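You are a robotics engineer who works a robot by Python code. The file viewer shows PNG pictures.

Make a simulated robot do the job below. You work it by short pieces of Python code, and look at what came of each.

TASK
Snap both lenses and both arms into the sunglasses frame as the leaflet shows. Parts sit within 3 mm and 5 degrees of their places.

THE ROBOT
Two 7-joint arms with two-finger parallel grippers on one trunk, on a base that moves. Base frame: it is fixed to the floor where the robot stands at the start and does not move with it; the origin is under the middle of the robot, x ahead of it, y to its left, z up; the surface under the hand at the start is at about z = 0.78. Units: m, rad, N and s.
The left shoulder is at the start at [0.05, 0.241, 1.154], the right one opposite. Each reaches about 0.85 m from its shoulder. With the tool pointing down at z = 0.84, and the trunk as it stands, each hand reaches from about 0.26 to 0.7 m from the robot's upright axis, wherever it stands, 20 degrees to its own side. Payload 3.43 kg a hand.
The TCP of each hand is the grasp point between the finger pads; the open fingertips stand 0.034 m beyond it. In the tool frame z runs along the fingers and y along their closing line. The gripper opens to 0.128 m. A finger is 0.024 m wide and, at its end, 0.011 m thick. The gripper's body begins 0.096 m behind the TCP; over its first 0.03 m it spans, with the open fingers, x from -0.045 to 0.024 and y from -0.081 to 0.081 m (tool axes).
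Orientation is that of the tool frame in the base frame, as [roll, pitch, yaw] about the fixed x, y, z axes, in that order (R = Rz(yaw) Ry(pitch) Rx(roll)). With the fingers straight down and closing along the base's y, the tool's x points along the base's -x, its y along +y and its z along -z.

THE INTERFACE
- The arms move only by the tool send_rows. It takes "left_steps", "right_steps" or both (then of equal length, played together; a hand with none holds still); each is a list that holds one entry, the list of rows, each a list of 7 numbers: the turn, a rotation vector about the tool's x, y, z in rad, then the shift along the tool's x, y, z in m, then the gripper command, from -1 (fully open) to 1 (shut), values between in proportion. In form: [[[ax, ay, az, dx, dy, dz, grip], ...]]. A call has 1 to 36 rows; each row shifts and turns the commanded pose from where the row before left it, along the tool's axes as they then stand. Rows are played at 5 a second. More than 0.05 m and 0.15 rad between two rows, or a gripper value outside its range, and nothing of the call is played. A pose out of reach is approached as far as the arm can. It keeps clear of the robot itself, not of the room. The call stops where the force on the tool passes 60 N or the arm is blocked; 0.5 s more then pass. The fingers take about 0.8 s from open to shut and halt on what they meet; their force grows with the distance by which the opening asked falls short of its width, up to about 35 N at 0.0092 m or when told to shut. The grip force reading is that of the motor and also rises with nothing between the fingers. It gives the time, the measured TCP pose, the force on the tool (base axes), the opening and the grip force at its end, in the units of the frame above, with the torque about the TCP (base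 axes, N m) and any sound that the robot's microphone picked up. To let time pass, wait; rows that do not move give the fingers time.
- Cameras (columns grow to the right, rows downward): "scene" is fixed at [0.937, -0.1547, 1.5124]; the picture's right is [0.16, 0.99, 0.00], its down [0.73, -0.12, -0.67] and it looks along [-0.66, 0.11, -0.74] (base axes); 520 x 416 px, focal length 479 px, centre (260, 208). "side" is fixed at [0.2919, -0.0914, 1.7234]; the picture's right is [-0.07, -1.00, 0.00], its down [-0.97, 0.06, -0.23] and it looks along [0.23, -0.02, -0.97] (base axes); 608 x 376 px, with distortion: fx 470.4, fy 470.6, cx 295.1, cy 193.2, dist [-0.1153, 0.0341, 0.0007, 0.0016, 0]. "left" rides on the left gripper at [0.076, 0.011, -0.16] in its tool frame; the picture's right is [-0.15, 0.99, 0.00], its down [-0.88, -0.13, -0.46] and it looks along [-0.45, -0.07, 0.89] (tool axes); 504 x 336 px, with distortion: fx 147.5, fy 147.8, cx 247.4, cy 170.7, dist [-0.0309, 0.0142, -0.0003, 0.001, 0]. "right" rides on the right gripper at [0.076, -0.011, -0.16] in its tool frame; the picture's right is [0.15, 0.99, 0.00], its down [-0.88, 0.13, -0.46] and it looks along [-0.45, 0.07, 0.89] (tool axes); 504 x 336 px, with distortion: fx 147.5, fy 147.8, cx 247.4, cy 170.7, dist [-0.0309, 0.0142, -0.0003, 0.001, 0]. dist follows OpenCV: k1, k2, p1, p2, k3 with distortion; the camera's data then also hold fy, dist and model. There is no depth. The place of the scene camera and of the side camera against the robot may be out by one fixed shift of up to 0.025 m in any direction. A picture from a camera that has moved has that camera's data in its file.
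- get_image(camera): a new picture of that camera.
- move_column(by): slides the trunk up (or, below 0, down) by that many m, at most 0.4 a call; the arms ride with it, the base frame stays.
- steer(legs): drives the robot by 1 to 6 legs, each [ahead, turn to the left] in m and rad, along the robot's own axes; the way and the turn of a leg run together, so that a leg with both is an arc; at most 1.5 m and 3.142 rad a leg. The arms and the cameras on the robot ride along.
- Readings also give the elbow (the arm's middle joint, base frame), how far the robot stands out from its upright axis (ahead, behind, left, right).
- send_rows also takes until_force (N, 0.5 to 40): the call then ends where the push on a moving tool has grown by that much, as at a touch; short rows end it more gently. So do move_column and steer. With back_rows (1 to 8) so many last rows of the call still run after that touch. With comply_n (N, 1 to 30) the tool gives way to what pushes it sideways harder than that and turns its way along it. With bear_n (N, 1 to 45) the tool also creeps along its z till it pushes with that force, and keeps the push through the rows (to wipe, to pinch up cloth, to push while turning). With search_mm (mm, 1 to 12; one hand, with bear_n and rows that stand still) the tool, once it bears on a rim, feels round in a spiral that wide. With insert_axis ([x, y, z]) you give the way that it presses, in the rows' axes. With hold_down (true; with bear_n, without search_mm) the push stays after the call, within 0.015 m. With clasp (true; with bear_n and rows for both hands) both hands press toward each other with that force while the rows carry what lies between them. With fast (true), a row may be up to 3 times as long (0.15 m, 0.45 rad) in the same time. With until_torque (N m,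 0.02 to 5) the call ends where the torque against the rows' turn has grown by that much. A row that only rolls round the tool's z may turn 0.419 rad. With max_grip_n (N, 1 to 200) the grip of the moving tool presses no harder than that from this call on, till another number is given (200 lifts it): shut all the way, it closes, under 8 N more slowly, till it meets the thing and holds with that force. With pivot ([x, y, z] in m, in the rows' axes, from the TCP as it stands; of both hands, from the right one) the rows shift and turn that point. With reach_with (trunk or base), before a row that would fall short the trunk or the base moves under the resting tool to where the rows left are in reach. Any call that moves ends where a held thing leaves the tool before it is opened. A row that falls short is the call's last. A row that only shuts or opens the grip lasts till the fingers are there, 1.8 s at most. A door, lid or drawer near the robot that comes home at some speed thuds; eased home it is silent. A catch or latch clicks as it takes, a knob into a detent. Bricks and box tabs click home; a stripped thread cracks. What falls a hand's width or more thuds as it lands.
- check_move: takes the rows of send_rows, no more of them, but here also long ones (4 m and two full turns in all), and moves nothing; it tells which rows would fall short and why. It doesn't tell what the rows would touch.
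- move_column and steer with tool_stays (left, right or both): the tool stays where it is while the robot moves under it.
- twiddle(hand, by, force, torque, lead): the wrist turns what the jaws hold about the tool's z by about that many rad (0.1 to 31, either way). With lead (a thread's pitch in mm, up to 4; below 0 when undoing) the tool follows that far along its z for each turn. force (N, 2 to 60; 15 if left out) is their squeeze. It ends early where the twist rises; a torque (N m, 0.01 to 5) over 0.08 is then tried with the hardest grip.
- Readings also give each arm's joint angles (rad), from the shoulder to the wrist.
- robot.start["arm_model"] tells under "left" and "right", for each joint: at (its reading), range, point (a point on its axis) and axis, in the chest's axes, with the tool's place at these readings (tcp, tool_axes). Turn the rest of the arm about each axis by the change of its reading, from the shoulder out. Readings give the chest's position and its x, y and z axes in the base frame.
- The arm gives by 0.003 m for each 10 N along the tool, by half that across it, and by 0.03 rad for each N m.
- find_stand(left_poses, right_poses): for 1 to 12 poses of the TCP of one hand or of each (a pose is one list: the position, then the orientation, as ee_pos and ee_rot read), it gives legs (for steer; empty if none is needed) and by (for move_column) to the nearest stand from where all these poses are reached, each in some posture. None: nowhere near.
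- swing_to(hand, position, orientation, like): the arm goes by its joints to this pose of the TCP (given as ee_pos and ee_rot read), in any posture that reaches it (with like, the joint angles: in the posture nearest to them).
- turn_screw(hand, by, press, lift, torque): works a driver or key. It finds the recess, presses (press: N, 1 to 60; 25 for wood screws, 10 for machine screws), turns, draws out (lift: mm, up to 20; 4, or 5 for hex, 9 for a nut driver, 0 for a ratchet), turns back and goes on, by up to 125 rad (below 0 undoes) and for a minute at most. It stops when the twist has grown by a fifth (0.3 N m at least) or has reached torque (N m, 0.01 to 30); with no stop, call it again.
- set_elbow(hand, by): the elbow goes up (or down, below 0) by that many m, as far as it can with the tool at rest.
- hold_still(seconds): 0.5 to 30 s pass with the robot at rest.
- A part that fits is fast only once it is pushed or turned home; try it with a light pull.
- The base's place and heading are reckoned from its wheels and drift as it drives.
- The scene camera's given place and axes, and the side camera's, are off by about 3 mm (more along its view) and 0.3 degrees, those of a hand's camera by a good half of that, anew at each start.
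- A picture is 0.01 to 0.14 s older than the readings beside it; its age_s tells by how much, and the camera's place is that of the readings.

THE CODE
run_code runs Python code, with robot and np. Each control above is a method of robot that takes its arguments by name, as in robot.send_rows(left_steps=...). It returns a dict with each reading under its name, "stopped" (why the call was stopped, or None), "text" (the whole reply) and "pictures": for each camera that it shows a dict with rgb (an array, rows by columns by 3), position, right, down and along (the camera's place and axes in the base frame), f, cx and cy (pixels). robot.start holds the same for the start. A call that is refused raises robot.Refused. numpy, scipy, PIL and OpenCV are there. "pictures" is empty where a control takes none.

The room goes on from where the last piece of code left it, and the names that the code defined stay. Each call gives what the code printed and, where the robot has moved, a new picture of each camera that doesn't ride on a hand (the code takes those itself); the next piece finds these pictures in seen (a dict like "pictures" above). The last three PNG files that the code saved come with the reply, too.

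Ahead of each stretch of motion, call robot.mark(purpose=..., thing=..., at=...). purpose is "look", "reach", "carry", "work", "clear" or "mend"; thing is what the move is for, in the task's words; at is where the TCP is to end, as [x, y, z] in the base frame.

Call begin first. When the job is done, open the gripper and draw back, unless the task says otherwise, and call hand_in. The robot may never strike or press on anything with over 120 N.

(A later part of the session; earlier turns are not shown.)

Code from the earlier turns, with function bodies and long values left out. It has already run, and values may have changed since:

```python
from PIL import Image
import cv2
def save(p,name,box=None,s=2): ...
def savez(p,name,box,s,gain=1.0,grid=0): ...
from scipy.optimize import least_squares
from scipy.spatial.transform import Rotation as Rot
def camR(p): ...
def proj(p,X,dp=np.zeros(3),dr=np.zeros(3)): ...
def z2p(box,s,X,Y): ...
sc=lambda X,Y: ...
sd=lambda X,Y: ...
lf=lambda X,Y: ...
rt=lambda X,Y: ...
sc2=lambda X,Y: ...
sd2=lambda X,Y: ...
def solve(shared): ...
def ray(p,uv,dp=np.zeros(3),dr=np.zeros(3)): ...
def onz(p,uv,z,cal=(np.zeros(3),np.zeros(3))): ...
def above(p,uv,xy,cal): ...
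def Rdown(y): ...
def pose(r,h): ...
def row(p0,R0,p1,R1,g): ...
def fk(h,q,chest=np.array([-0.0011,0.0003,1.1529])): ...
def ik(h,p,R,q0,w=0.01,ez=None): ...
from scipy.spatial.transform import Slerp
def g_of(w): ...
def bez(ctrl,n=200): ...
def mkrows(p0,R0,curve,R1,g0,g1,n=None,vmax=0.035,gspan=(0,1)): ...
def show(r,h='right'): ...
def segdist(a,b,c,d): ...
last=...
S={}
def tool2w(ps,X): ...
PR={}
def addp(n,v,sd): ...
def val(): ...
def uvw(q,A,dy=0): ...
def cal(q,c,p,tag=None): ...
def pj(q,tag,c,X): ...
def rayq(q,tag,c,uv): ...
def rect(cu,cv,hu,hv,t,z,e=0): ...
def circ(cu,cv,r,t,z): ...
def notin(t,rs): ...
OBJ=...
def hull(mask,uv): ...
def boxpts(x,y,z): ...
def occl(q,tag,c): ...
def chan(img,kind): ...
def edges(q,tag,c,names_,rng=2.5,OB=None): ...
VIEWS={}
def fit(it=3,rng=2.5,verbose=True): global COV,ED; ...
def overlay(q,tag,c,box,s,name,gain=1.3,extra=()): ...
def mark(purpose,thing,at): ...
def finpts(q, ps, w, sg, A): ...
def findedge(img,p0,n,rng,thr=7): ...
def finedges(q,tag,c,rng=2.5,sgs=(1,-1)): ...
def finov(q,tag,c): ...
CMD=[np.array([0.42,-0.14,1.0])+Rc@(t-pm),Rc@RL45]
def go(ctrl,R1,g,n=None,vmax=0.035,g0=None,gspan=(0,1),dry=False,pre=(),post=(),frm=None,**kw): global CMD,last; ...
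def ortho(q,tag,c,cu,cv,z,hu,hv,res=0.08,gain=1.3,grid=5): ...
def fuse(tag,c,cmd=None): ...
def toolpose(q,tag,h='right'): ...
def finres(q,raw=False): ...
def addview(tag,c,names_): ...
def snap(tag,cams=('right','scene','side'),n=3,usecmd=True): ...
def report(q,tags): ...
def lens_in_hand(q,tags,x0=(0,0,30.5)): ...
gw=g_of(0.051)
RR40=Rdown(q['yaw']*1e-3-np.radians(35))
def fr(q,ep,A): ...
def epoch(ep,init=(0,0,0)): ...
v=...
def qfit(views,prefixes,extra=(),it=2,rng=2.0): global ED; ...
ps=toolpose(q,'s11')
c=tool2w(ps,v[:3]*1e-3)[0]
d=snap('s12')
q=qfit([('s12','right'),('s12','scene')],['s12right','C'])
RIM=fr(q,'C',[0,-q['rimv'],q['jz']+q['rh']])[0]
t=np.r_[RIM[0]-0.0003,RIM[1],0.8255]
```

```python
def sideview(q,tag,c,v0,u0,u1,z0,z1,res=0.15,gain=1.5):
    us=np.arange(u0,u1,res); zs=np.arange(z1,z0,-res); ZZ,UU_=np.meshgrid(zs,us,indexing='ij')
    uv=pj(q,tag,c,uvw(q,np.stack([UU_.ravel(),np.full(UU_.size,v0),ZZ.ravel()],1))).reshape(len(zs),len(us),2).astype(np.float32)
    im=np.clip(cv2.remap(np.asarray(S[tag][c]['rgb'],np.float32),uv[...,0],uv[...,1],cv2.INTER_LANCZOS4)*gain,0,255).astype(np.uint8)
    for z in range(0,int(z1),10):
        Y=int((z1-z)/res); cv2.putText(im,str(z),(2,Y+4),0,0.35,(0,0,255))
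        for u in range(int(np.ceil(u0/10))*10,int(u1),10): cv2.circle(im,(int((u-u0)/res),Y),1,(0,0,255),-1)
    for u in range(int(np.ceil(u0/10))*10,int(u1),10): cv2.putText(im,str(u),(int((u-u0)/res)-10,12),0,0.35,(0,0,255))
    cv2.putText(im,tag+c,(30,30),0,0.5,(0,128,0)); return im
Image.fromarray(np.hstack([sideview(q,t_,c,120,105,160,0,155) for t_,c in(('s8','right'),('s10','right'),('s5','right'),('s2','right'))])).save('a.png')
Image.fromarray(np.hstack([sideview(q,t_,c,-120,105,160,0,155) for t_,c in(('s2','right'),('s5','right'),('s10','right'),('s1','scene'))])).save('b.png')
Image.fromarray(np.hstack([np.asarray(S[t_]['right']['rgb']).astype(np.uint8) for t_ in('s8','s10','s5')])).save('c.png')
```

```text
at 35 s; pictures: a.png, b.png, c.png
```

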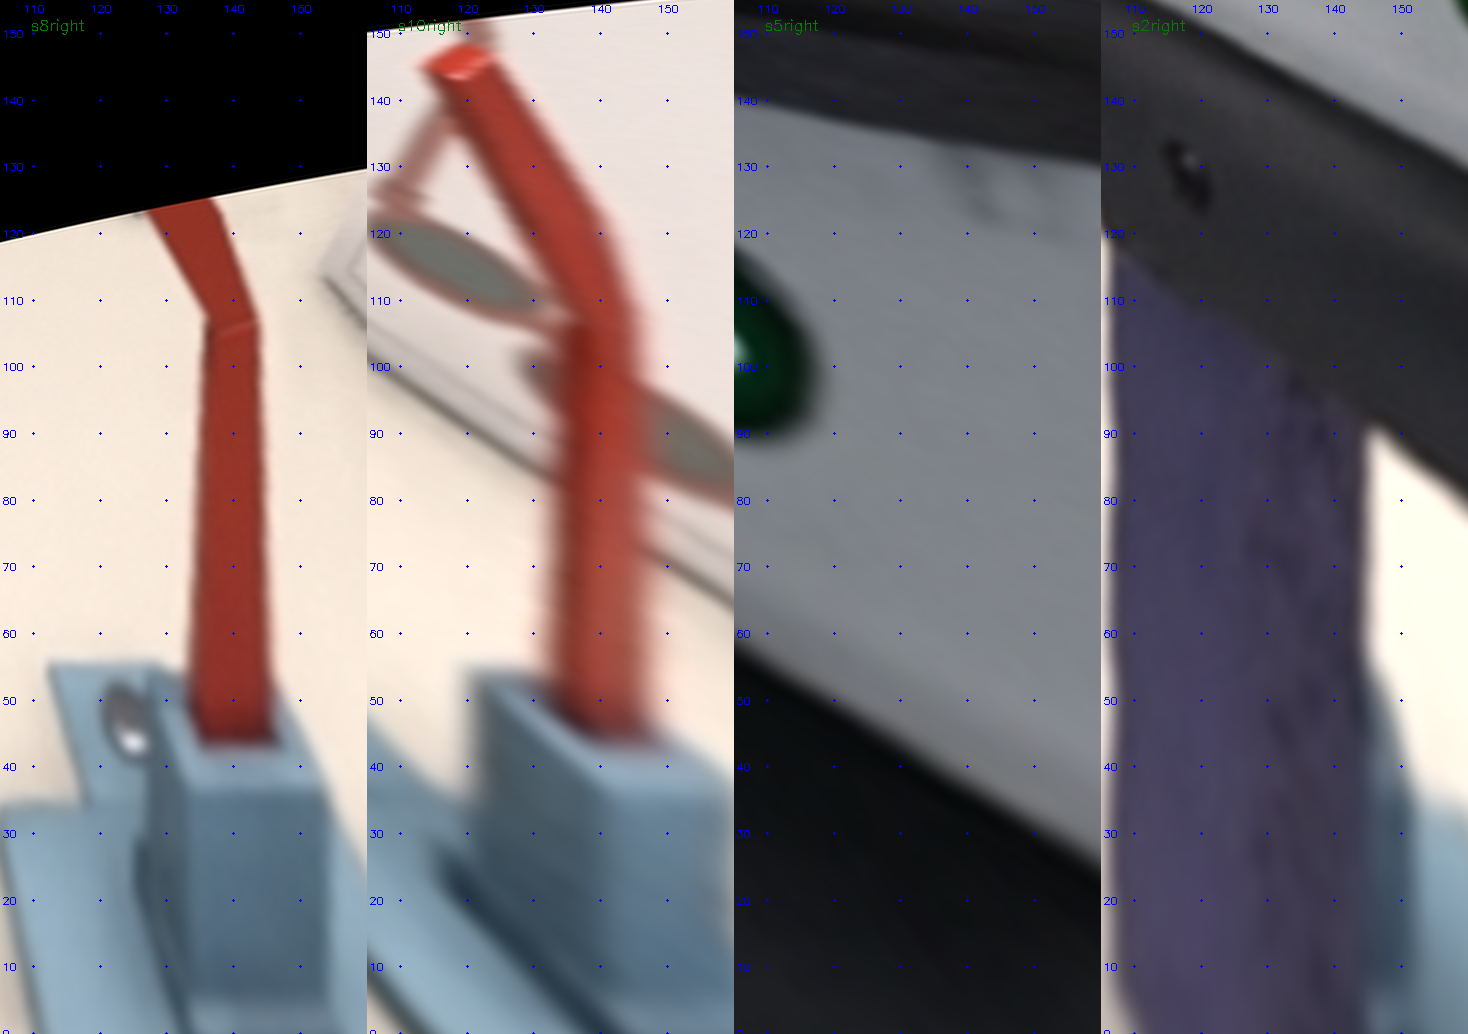

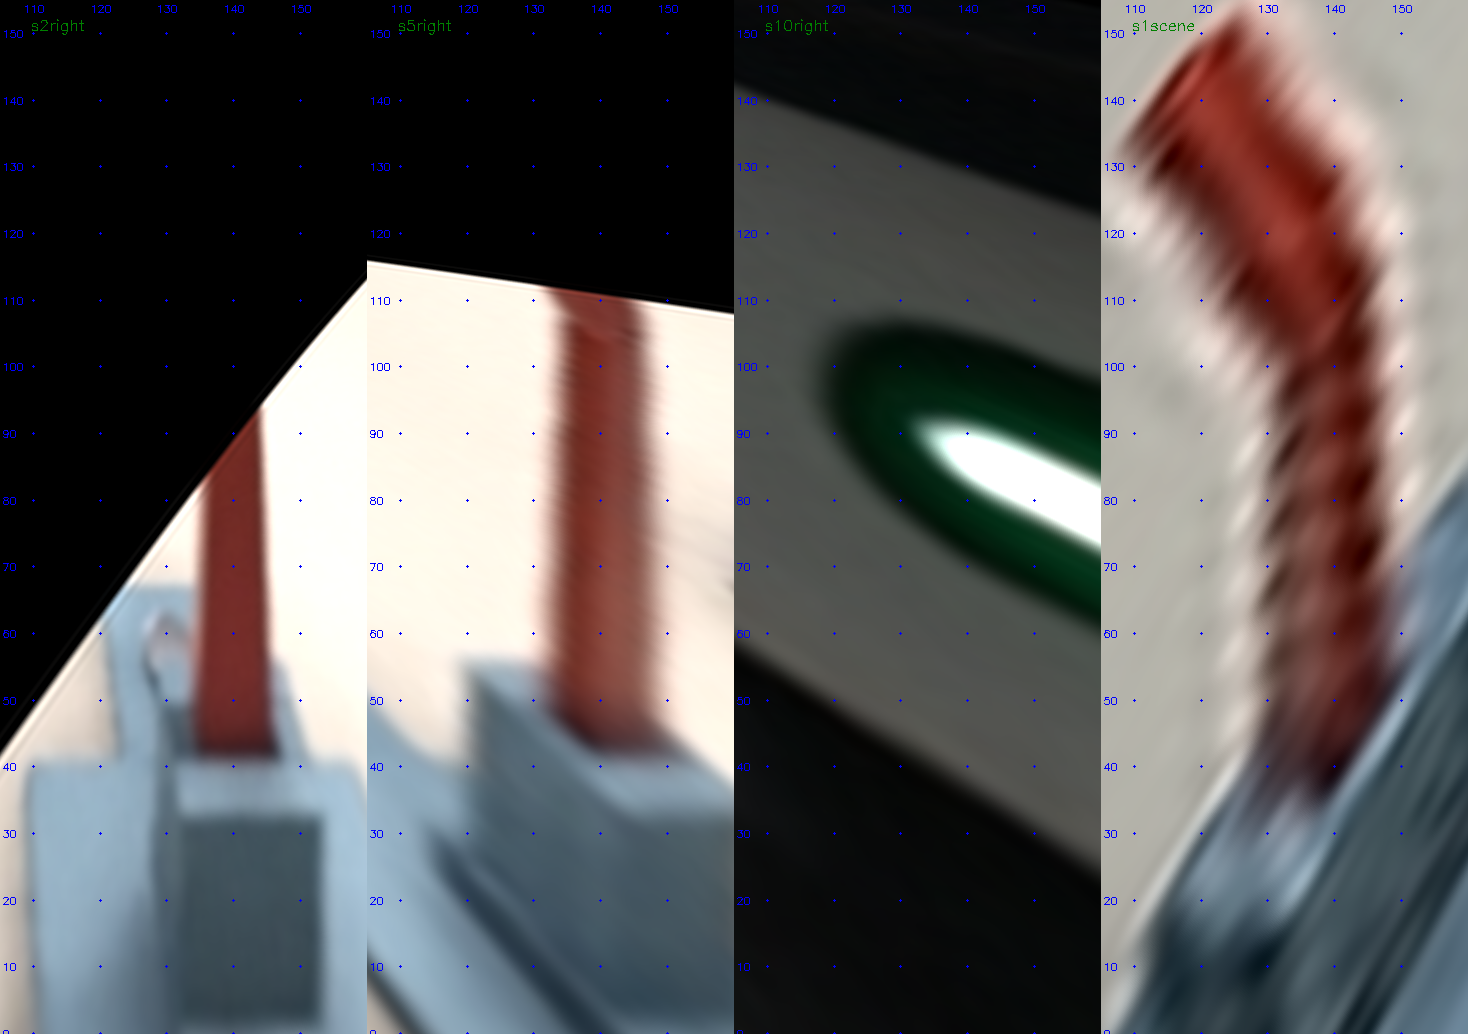

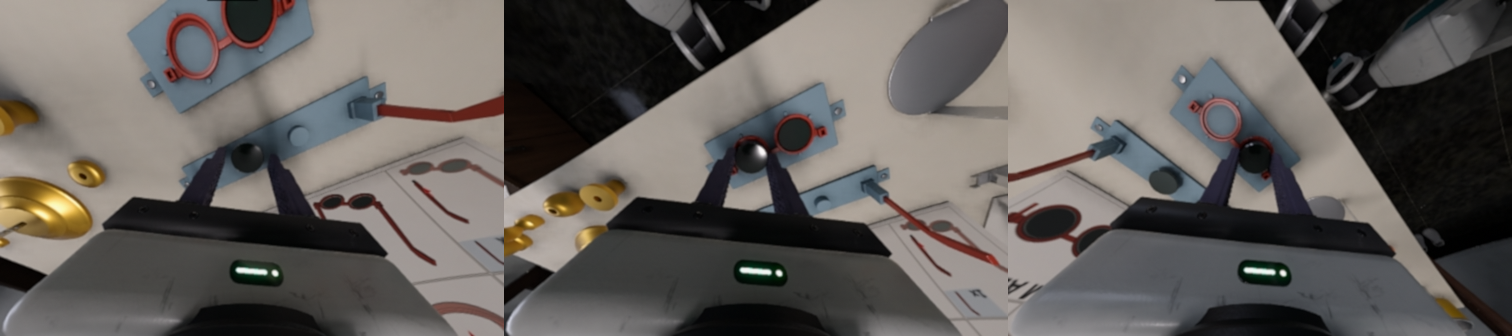

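```python
def quad_edges(q,tag,c,corner_fn,zs,rng=2.0,thr=8):
    # corner_fn(z)-> 4x3 world corners; returns list of (z,k,n,E) for both silhouette sides
    out=[]; H,W_=S[tag][c]['rgb'].shape[:2]
    for z in zs:
        a=pj(q,tag,c,corner_fn(z)); b=pj(q,tag,c,corner_fn(z+1)); tn=(b-a).mean(0); n=np.array([tn[1],-tn[0]])/np.linalg.norm(tn)
        for sg in(1,-1):
            k=int(np.argmax(a@(sg*n)))
            if not(8<a[k,0]<W_-8 and 8<a[k,1]<H-8): continue
            e=findedge(S[tag][c]['rgb'],a[k]+0.3*sg*n,sg*n,rng,thr)
            if e is not None: out.append((z,k,sg*n,e))
    return out
SG=np.array([[1,1],[1,-1],[-1,-1],[-1,1.]])
def armc(x,i,z):
    u,v_,du,dv=x[4*i:4*i+4]; a=x[8]+x[9]*(z-75)/50; b=x[10]+x[11]*(z-75)/50
    return uvw(q,np.c_[u+du*(z-75)*1e-3+SG[:,0]*a,v_+dv*(z-75)*1e-3+SG[:,1]*b,np.full(4,z)])
x=np.array([139.8,120.3,0,0,140,-120.3,0,0,4,-1.5,2.2,0,0,0.])
AV=[(0,'s8','right'),(0,'s9','right'),(0,'s10','right'),(0,'s1','scene'),(0,'s8','scene'),(1,'s2','right'),(1,'s3','right'),(1,'s5','right'),(1,'s1','scene'),(1,'s8','scene')]
AV=[a for a in AV if a[1]!='s9']
for it in range(3):
    D=[(i,tag,c,e) for i,tag,c in AV for e in quad_edges(q,tag,c,lambda z:armc(x,i,z),np.arange(56,102,4.),(2.5 if c=='right' else 1.2) if it==0 else 1.2)]
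    f=lambda x:np.r_[[((pj(q,tag,c,armc(x,i,z)[k])[0]-E)@n+x[12+(c=='scene')])/0.3 for i,tag,c,(z,k,n,E) in D],x[12:14]/0.15]
    s=least_squares(f,x,loss='cauchy'); x=s.x
print(np.round(x,2),len(D),np.std(s.fun)); AX=x
ims=[ortho(q,'s3','right',10,68,q['jz']+z,12,12,0.07,1.5,2) for z in(10,12)]+[ortho(q,'s5','right',10,68,q['jz']+z,12,12,0.07,2,2) for z in(10,12)]
ims2=[ortho(q,'s1','scene',10,68,q['jz']+z,12,12,0.07,2.2,2) for z in(10,12)]+[ortho(q,'s5','right',10,-68,q['jz']+z,12,12,0.07,1.3,2) for z in(10,12)]
Image.fromarray(np.vstack([np.hstack(ims),np.hstack(ims2)])).save('a.png')
savez(S['s8']['right'],'b.png',(300,140,504,290),7,1.6,0)
```

```text
[ 139.55  120.06    9.98    5.57  139.84 -119.61   -1.16   -1.25    4.43   -1.7     1.55   -0.04   -0.04   -0.02] 190 0.8774439485037724
at 35 s; pictures: a.png, b.png
```

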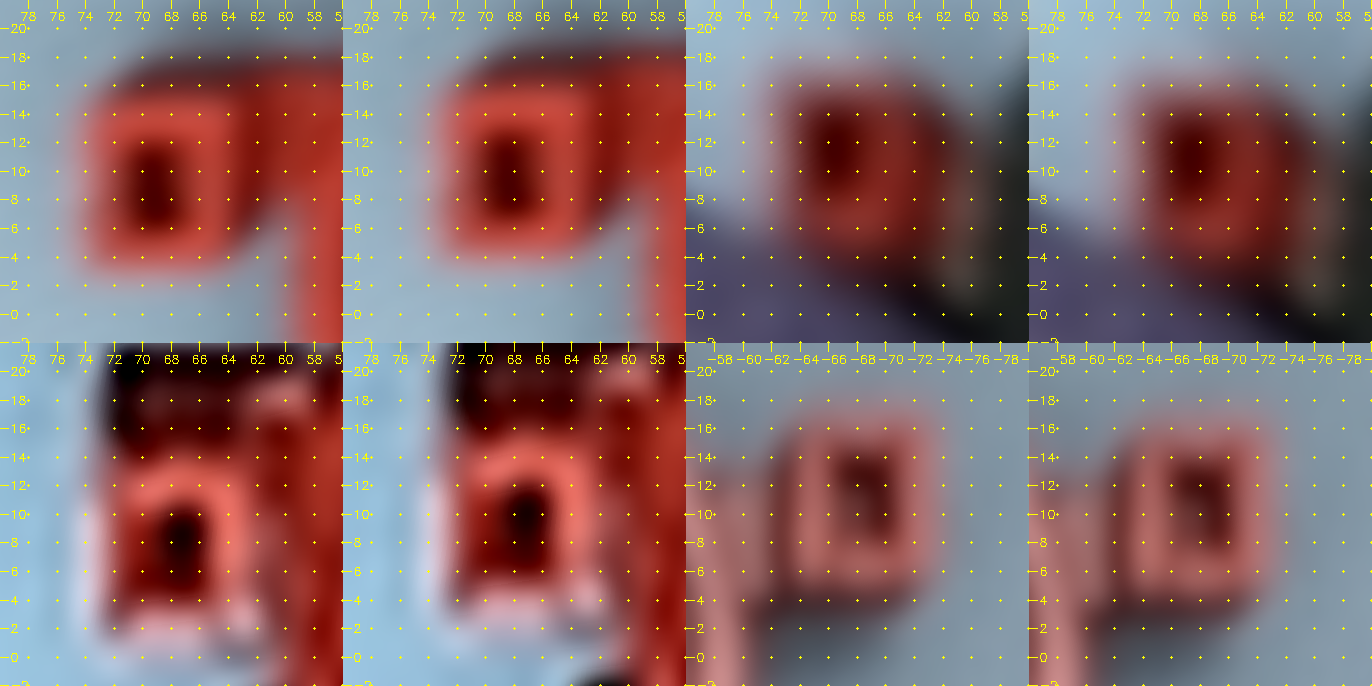

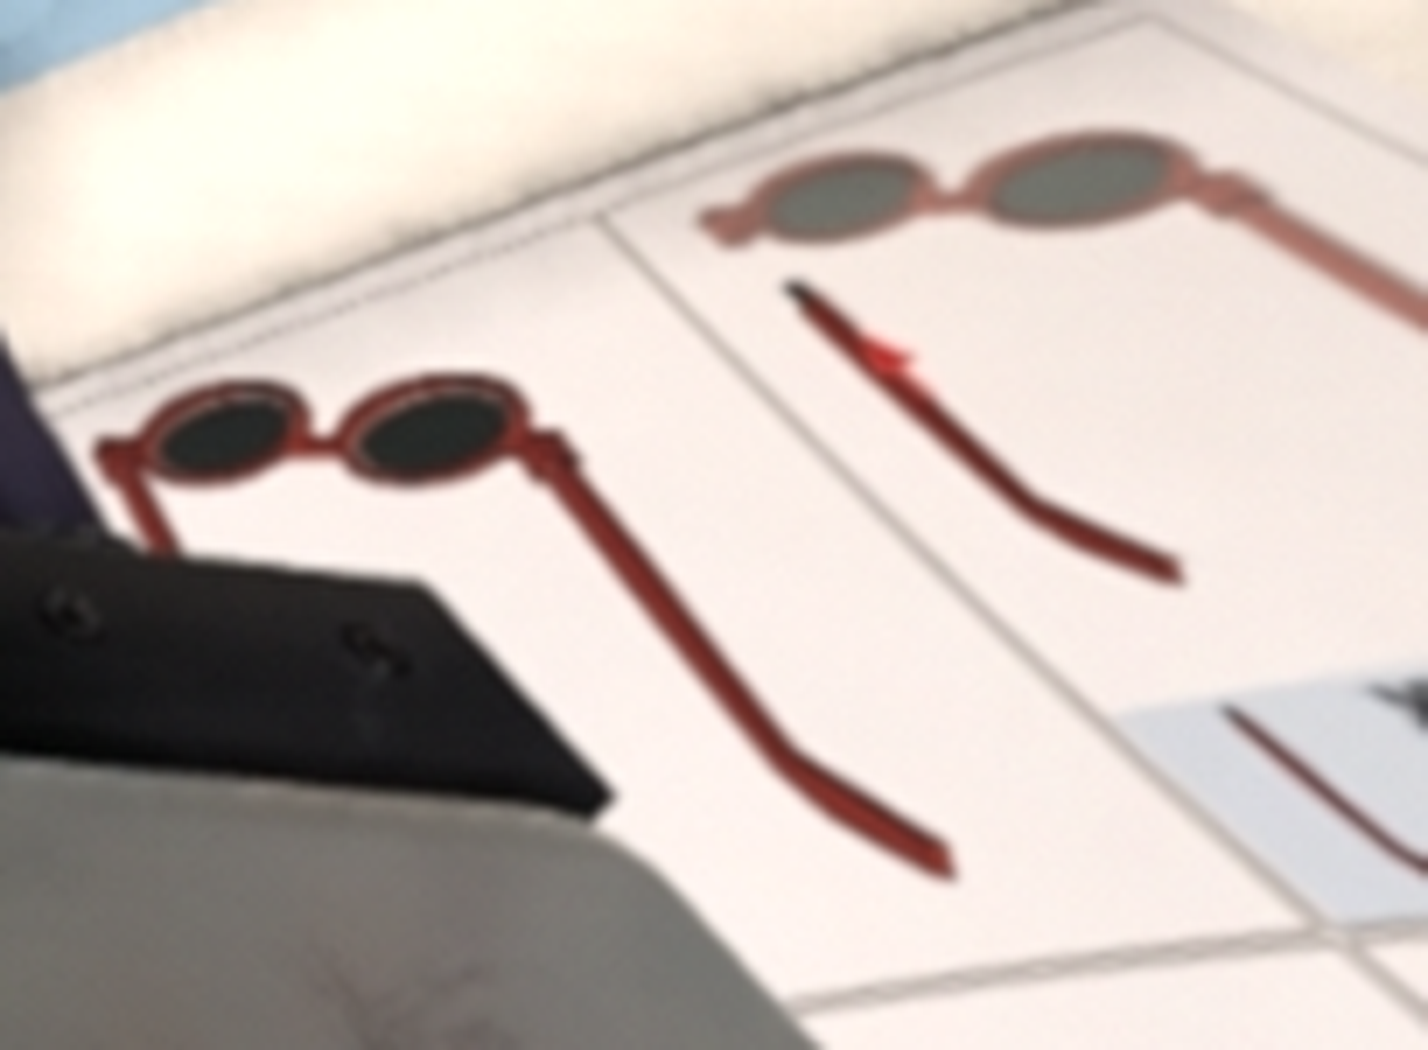

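```python
def Wp(u,v,z): return np.r_[uvw(q,[u,v,0])[0][:2],z]
def boxdist(Pt,lo,hi): return np.linalg.norm(np.maximum(0,np.maximum(np.array(lo)-Pt,Pt-np.array(hi))),axis=1).min()
def armcloud(u,v,z0=0.786): return np.array([Wp(u,v,z) for z in np.linspace(z0,z0+0.102,20)]+[Wp(u-23*s,v,z0+0.102+0.041*s) for s in np.linspace(0,1,12)])
strips=np.array([[x,y+dy,z] for x,y in((0.396,0.119),(0.503,0.110)) for dy in(-0.01,0,0.01) for z in np.linspace(0.8,1.02,30)])
def clearance(ctrl,R1,w,clouds):
    p0,R0=CMD; cv=bez([p0]+[np.array(c,float) for c in ctrl]); d=np.r_[0,np.cumsum(np.linalg.norm(np.diff(cv,axis=0),axis=1))]; sl=Slerp([0,1],Rot.from_matrix([R0,R1]))
    for name,cl in clouds.items():
        m=[9,9,9]
        for p,s in zip(cv[::2],(d/d[-1])[::2]):
            Pt=(cl-p)@sl([min(s,1)]).as_matrix()[0]
            m[0]=min(m[0],boxdist(Pt,[-.014,w/2,-.096],[.014,w/2+.017,.034]),boxdist(Pt,[-.014,-w/2-.017,-.096],[.014,-w/2,.034]))
            m[1]=min(m[1],boxdist(Pt,[-.047,-.069,-.3],[.03,.069,-.096])); m[2]=min(m[2],boxdist(Pt,[0,-.04,-.21],[.11,.02,-.14]))
        print(name,'fingers/body/camera mm',np.round(np.array(m)*1e3,1))
    print('top z',cv[:,2].max(),'len',d[-1])
RA=Rdown(q['yaw']*1e-3)
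tA=Wp(139.8,120.1,0.884)
ctrl=[CMD[0]+[0,0,0.06],Wp(30,20,0.96),Wp(95,120,0.99),Wp(125,121,0.96),Wp(138,120.1,0.92),tA]
clearance(ctrl,RA,0.034,{'armL':armcloud(139.8,120.1),'strips':strips})
go(ctrl,RA,g_of(0.034),g0=1.0,gspan=(0.15,1),n=17,dry=True)
```

```text
armL fingers/body/camera mm [ 0.  52.1 96.1]
strips fingers/body/camera mm [78.6 46.2 73.8]
top z 0.9560039507098443 len 0.32335772348514974
every row is in reach
[[ 0.399  -0.1349  0.8287]
 [ 0.3996 -0.1341  0.8378]
 [ 0.4018 -0.1314  0.8516]
 [ 0.4066 -0.1256  0.8687]
 [ 0.4145 -0.1162  0.8871]
 [ 0.4256 -0.1037  0.9056]
 [ 0.4397 -0.0884  0.9227]
 [ 0.4564 -0.0714  0.9374]
 [ 0.4754 -0.0534  0.9487]
 [ 0.4961 -0.0357  0.9552]
 [ 0.5177 -0.0199  0.9547]
 [ 0.5375 -0.0089  0.9447]
 [ 0.5507 -0.0047  0.9277]
 [ 0.5574 -0.0041  0.9103]
 [ 0.5601 -0.0044  0.8963]
 [ 0.5611 -0.0046  0.8872]
 [ 0.5613 -0.0046  0.884 ]]
at 35 s; pictures: scene, side
```

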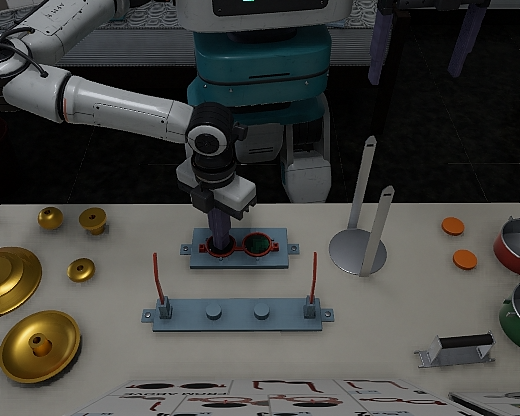

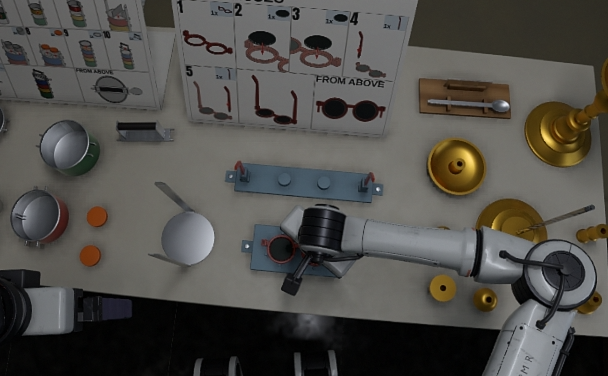

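```python
ctrl=[CMD[0]+[0,0,0.06],Wp(20,70,0.89),Wp(50,122,0.886),Wp(80,121,0.884),Wp(105,120.1,0.884),tA]
clearance(ctrl,RA,0.040,{'armL':armcloud(139.8,120.1),'strips':strips,'sock':np.array([Wp(10,68,0.804)])})
rows,pts=mkrows(*CMD,bez([CMD[0]]+ctrl),RA,1,1,17)
O3=np.array([q['ox'],q['oy'],0])*1e-3; U=RA@[-1,0,0]; V=RA@[0,1,0]
def touv(p): p=np.atleast_2d(p); return np.round(np.c_[(p-O3)@U,(p-O3)@V,p[:,2]]*1e3,2)
print(touv(pts))
```

```text
armL fingers/body/camera mm [17.7 51.  95. ]
strips fingers/body/camera mm [60.  24.5 58.3]
sock fingers/body/camera mm [ 38.8 121.1 175.8]
top z 0.8853340573630498 len 0.2604326087339587
[[  0.3  -34.33 828.1 ]
 [  0.53 -33.15 835.35]
 [  1.5  -28.52 845.79]
 [  3.77 -18.64 856.76]
 [  7.54  -3.99 866.18]
 [ 12.83  13.95 873.47]
 [ 19.67  33.82 878.77]
 [ 28.24  54.45 882.33]
 [ 38.81  74.7  884.42]
 [ 51.86  93.14 885.28]
 [ 67.78 107.77 885.19]
 [ 85.8  116.44 884.66]
 [103.35 119.58 884.23]
 [118.33 120.14 884.05]
 [129.83 120.13 884.  ]
 [137.2  120.1  884.  ]
 [139.8  120.1  884.  ]]
at 35 s; pictures: none, as the robot has not moved
```

```python
mark('reach','left arm of the sunglasses',tA)
go(ctrl,RA,g_of(0.040),g0=1.0,gspan=(0.15,1),n=17)
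d=snap('s13')
savez(d['right'],'a.png',(60,0,360,230),5,1.4,10); savez(d['scene'],'b.png',(180,180,400,340),7,2.0,10)
print(touv(d['fk']),touv(d['pose'][0]))
```

```text
t 38.4 stop None pos [0.5624, -0.0042, 0.8853] rot [-3.139, -0.003, 2.98] F [-0.1, 0.0, -0.1] M [0.01, 0.03, -0.01] w 0.04 gf 0.1
   > right joints allow a turn about the tool's z of: [5.061, -0.873]
   elbow [0.3592, -0.2243, 1.1431] chest [0.0001, 0.0005, 1.1532] err mm [1.1026 0.3994 1.3   ] rot err [-0.0021  0.0034 -0.0017]
[[140.64 120.7  883.47]] [[140.52 120.6  884.29]]
at 38 s; pictures: scene, side, a.png, b.png
```

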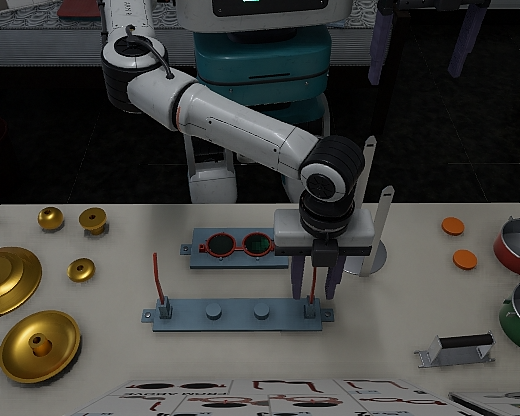

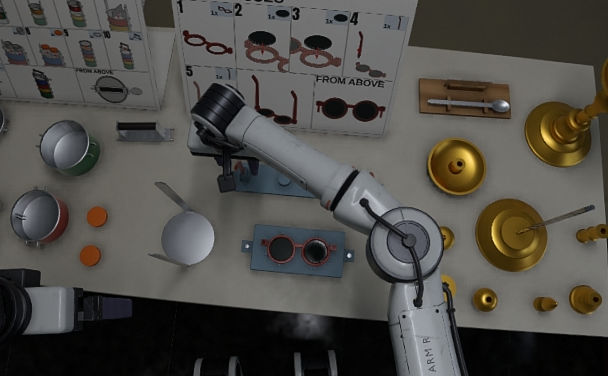

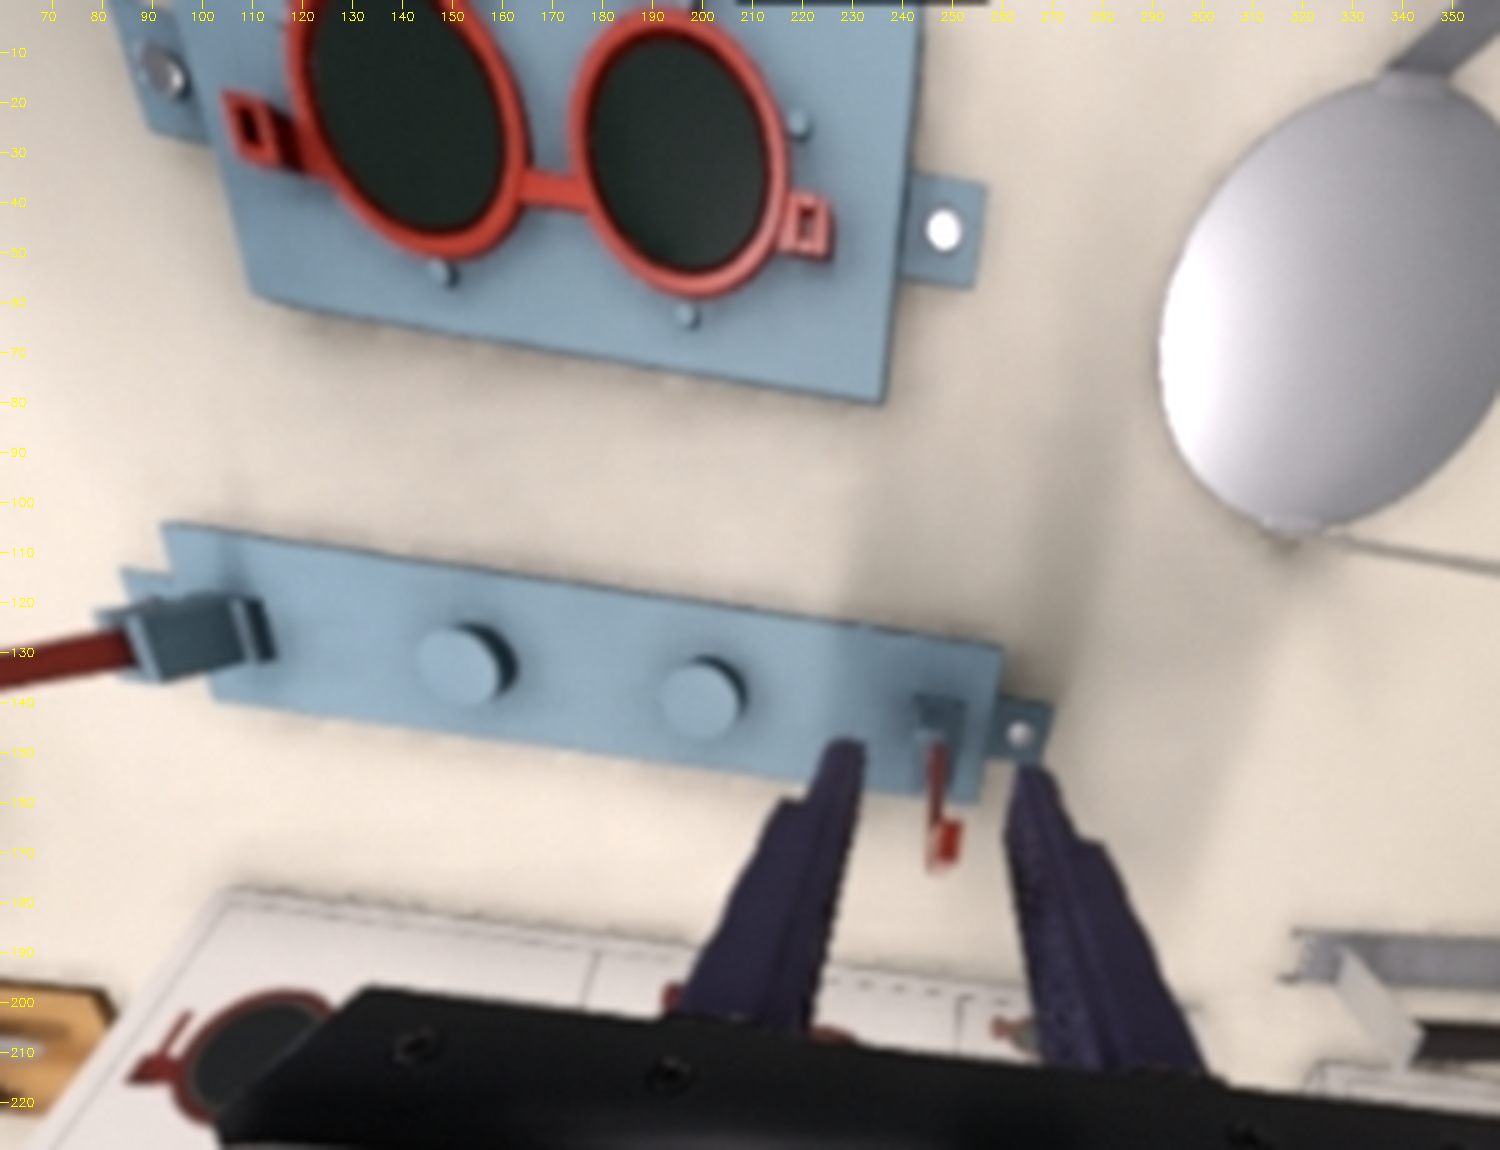

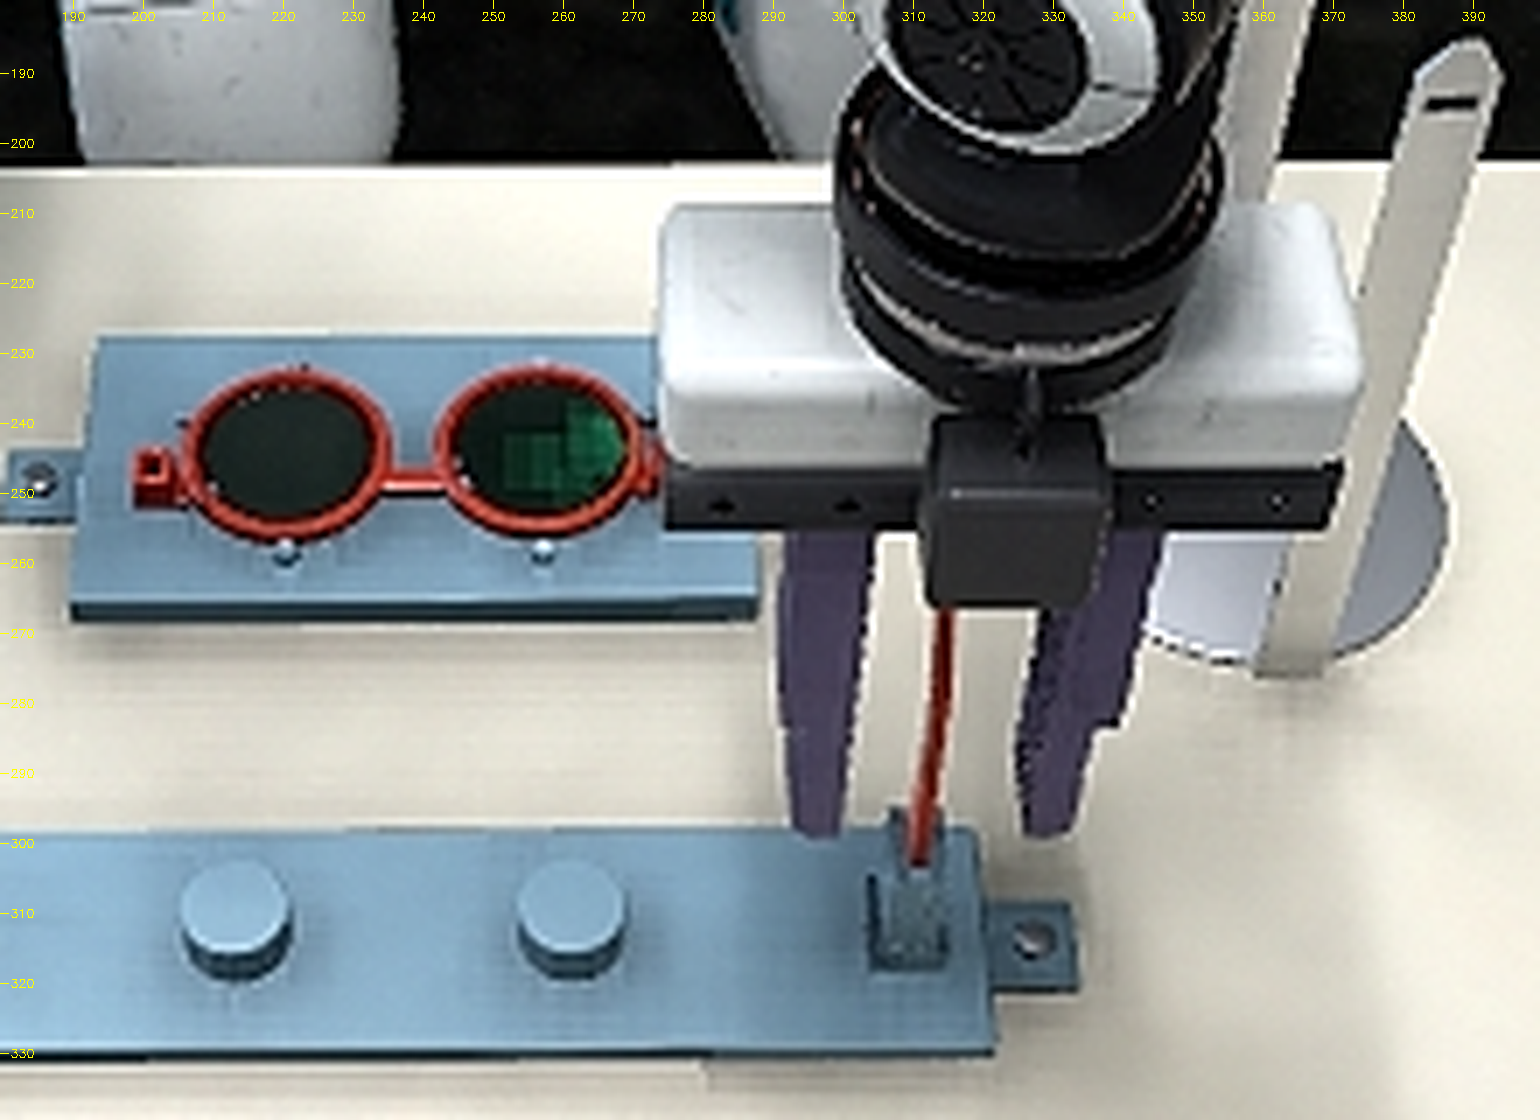

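```python
epoch('D',(0,-0.9,19))
addview('s13','right',['jig','rack','DroL','DroR']); addview('s13','scene',['DroL','DroR']); addview('s13','side',['DroL','DroR'])
q=val(); finedges(q,'s13','scene',1.5); finedges(q,'s13','right',1.5)
q=fit(1,1.6); report(q,['s13']); O3=np.array([q['ox'],q['oy'],0])*1e-3
ps=toolpose(q,'s13'); print('tool',touv(ps[0]),'tip',touv(tool2w(ps,[0,0,0.034])))
dv=120.1-touv(ps[0])[0,1]; print(dv)
if abs(dv)<1.2:
    t=CMD[0]+V*dv*1e-3*0.7
    mark('reach','left arm of the sunglasses',t)
    go([t],RA,1.0,n=1,post=[1])
    d=snap('s14')
    savez(d['right'],'a.png',(210,125,290,200),13,1.8,10); savez(d['scene'],'b.png',(280,255,350,330),13,2.0,10)
```

```text
cost 258.16847573096953 2741
ox=404.29±0.27, oy=-100.92±0.25, yaw=-159.61±1.58, zt=781.59±0.58, ju=-0.14±0.09, jv=-0.03±0.12, jhu=45.18±0.15, jhv=89.31±0.23, jz=10.66±0.37, fyaw=-1.60±1.62, ru=139.62±0.25, rv=0.14±0.23, rhu=30.18±0.16, rhv=139.75±0.35, rz=4.98±0.48, ryaw=0.49±1.30, lLu=142.50±0.28, lLv=45.78±0.23, lRu=136.13±0.30, lRv=-35.08±0.25, lr=22.16±0.22, lz=23.12±0.43, lt=2.66±0.46, rimv=33.44±0.07, ro=27.10±0.11, rh=5.41±0.28, ri=20.88±0.11, lh=1.30±0.38, scenep0=0.20±1.77, scener0=2.21±1.92, scenep1=0.60±1.80, scener1=0.85±1.60, scenep2=-3.80±2.56, scener2=0.07±1.26, scenepp=-0.32±0.24, scenebplate=0.00±0.11, sceneblens=0.11±0.13, scenebrim=0.15±0.06, sidep0=0.02±1.78, sider0=0.53±2.55, sidep1=1.25±1.83, sider1=-0.58±2.37, sidep2=1.41±2.40, sider2=-3.27±1.66, sidepp=-0.27±0.25, sidebplate=0.10±0.09, sideblens=0.19±0.13, sidebrim=0.40±0.06, leftp0=-0.22±0.54, leftr0=0.29±2.41, leftp1=2.16±0.63, leftr1=2.91±2.14, leftp2=0.35±1.02, leftr2=-0.17±1.92, leftpp=-0.23±0.22, leftbplate=-0.06±0.10, leftblens=0.00±0.25, leftbrim=0.44±0.06, rightp0=-0.29±0.31, rightr0=-2.44±1.66, rightp1=-2.23±0.42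, rightr1=-1.97±1.23, rightp2=0.45±0.57, rightr2=1.41±1.17, rightpp=-0.41±0.16, rightbplate=-0.05±0.10, rightblens=-0.07±0.11, rightbrim=0.34±0.07, sh0=10.59±2.32, sh1=2.38±2.01, sh2=-12.64±2.65, fw=11.67±0.15, ft=33.98±0.39, fg=0.65±0.17, scenebfin=0.04±0.12, sidebfin=-0.00±0.25, leftbfin=-0.02±0.17, rightbfin=-0.25±0.13, Bu=-0.27±0.12, Bv=0.78±0.14, Byaw=-19.66±2.82, Cu=-0.33±0.22, Cv=-1.01±0.27, Cyaw=18.38±4.64, Du=-0.09±0.15, Dv=-1.18±0.18, Dyaw=16.86±3.74
s13 est [561.7  -4.4 884.4] ee- [0.7 0.2 0.9] cam- [ 0.9  0.6 -0.9] cmd- [-0.4 -0.2 -0.4] fk- [ 0.5  0.3 -0.9]
tool [[140.02 120.3  884.42]] tip [[139.98 120.16 850.42]]
-0.20000000000000284
t 39.3 stop None pos [0.5625, -0.0042, 0.8852] rot [-3.139, -0.003, 2.98] F [-0.5, 0.3, 0.7] M [-0.01, -0.01, -0.03] w 0.0034 gf 34.5
   > right joints allow a turn about the tool's z of: [5.061, -0.873]
   elbow [0.3592, -0.2243, 1.1431] chest [0.0001, 0.0005, 1.1532] err mm [1.2249 0.5376 1.2   ] rot err [-0.0021  0.0034 -0.0017]
at 39 s; pictures: scene, side, a.png, b.png
```

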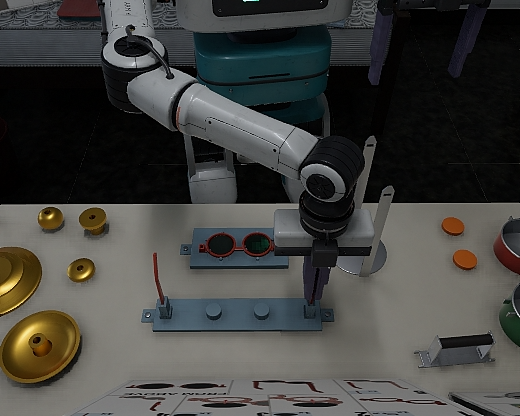

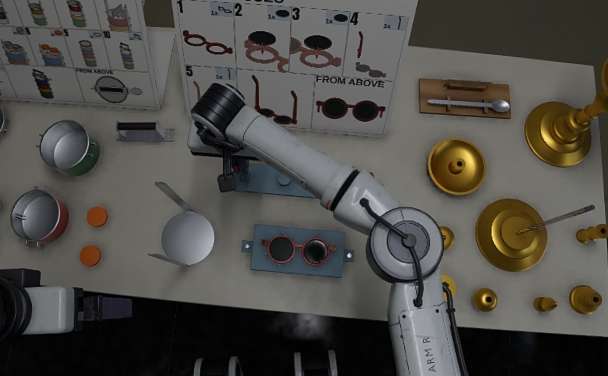

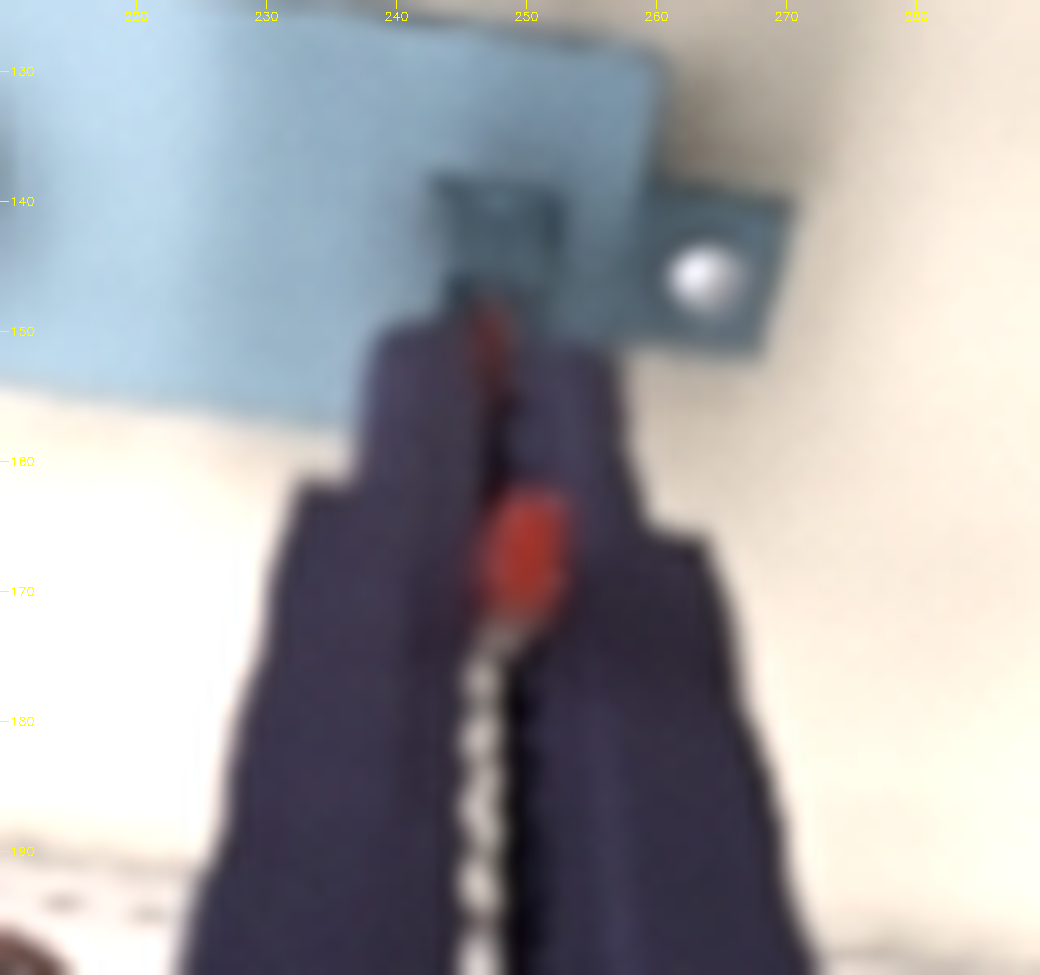

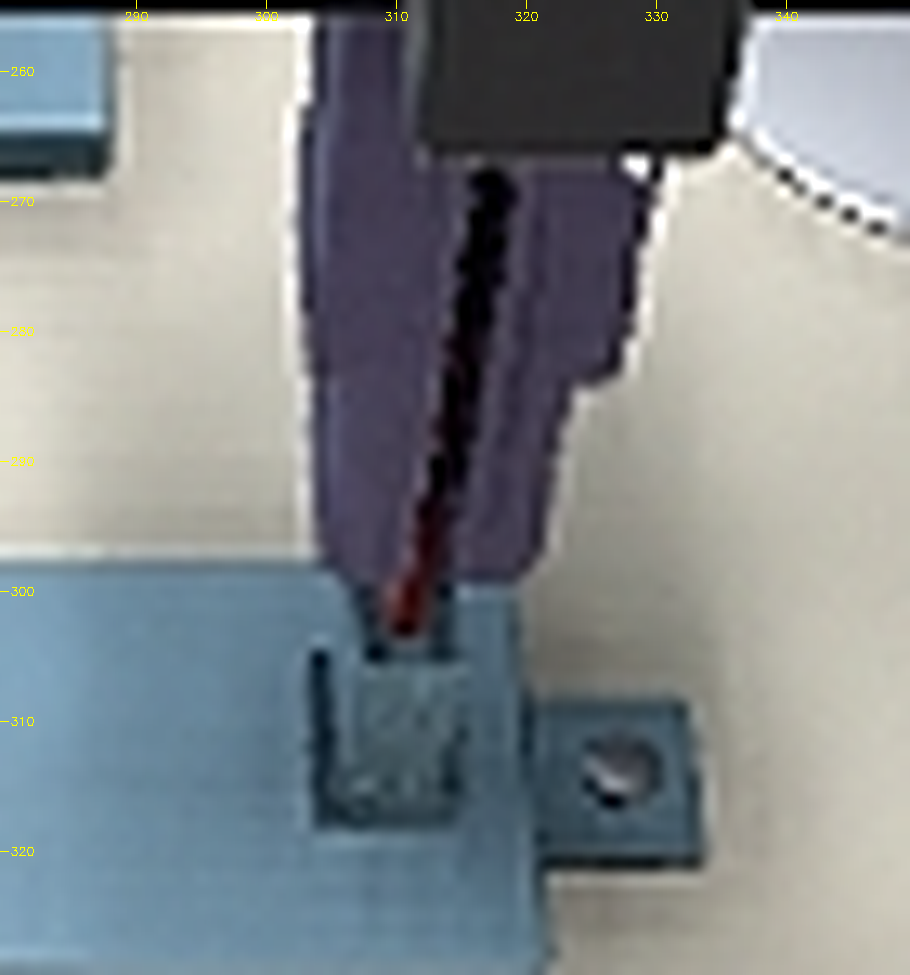

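```python
def goc(curve,R1,g,n,g0=None,gspan=(0,1),pre=(),post=(),**kw):
    global last,CMD
    rows,pts=mkrows(CMD[0],CMD[1],curve,R1,g if g0 is None else g0,g,n,0.035,gspan)
    rows=[[0.]*6+[float(x)] for x in pre]+rows+[[0.]*6+[float(x)] for x in post]
    ck=robot.check_move(right_steps=[rows])['text']
    if 'would fall short' in ck: print(ck); return None
    last=robot.send_rows(right_steps=[rows],**kw); show(last); CMD=[pts[-1],R1]
    print('   chest',last['chest position'],'err mm',1e3*(np.array(last['right_ee_pos'])-pts[-1]),'rot err',Rot.from_matrix(pose(last,'right')[1]@R1.T).as_rotvec()); return last
SK=fr(q,'D',[10.1,67.7,q['jz']+12])[0]; print(SK,touv(SK))
RS=Rdown((q['yaw']+q['Dyaw'])*1e-3)
t=np.r_[SK[:2],0.9115]; p0=CMD[0]; p1=p0+[0,0,0.046]
curve=np.r_[bez([p0,p1],40)[:-1],bez([p1,p1+[0,0,0.025],t+[0,0,0.045],t])]
mark('carry','left arm of the sunglasses',t)
goc(curve,RS,1.0,16)
d=snap('s15',n=6)
savez(d['right'],'a.png',(215,115,285,185),15,1.8,5); savez(d['scene'],'b.png',(250,200,305,260),18,2.2,5)
print(touv(d['fk']),touv(d['pose'][0]))
```

```text
[ 0.4236 -0.0365  0.8043] [[  8.85  66.69 804.26]]
t 42.8 stop None pos [0.4233, -0.0361, 0.9112] rot [-3.14, -0.003, 2.998] F [-0.3, 0.1, -0.9] M [-0.02, 0.02, 0.02] w 0.0034 gf 35.4
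   > right joints allow a turn about the tool's z of: [4.538, -1.396]
   chest [0.0001, 0.0005, 1.1529] err mm [-0.3497  0.3865 -0.3   ] rot err [-0.0011  0.0032 -0.0008]
[[  9.42  67.01 910.42]] [[  8.87  66.6  911.02]]
at 43 s; pictures: scene, side, a.png, b.png
```

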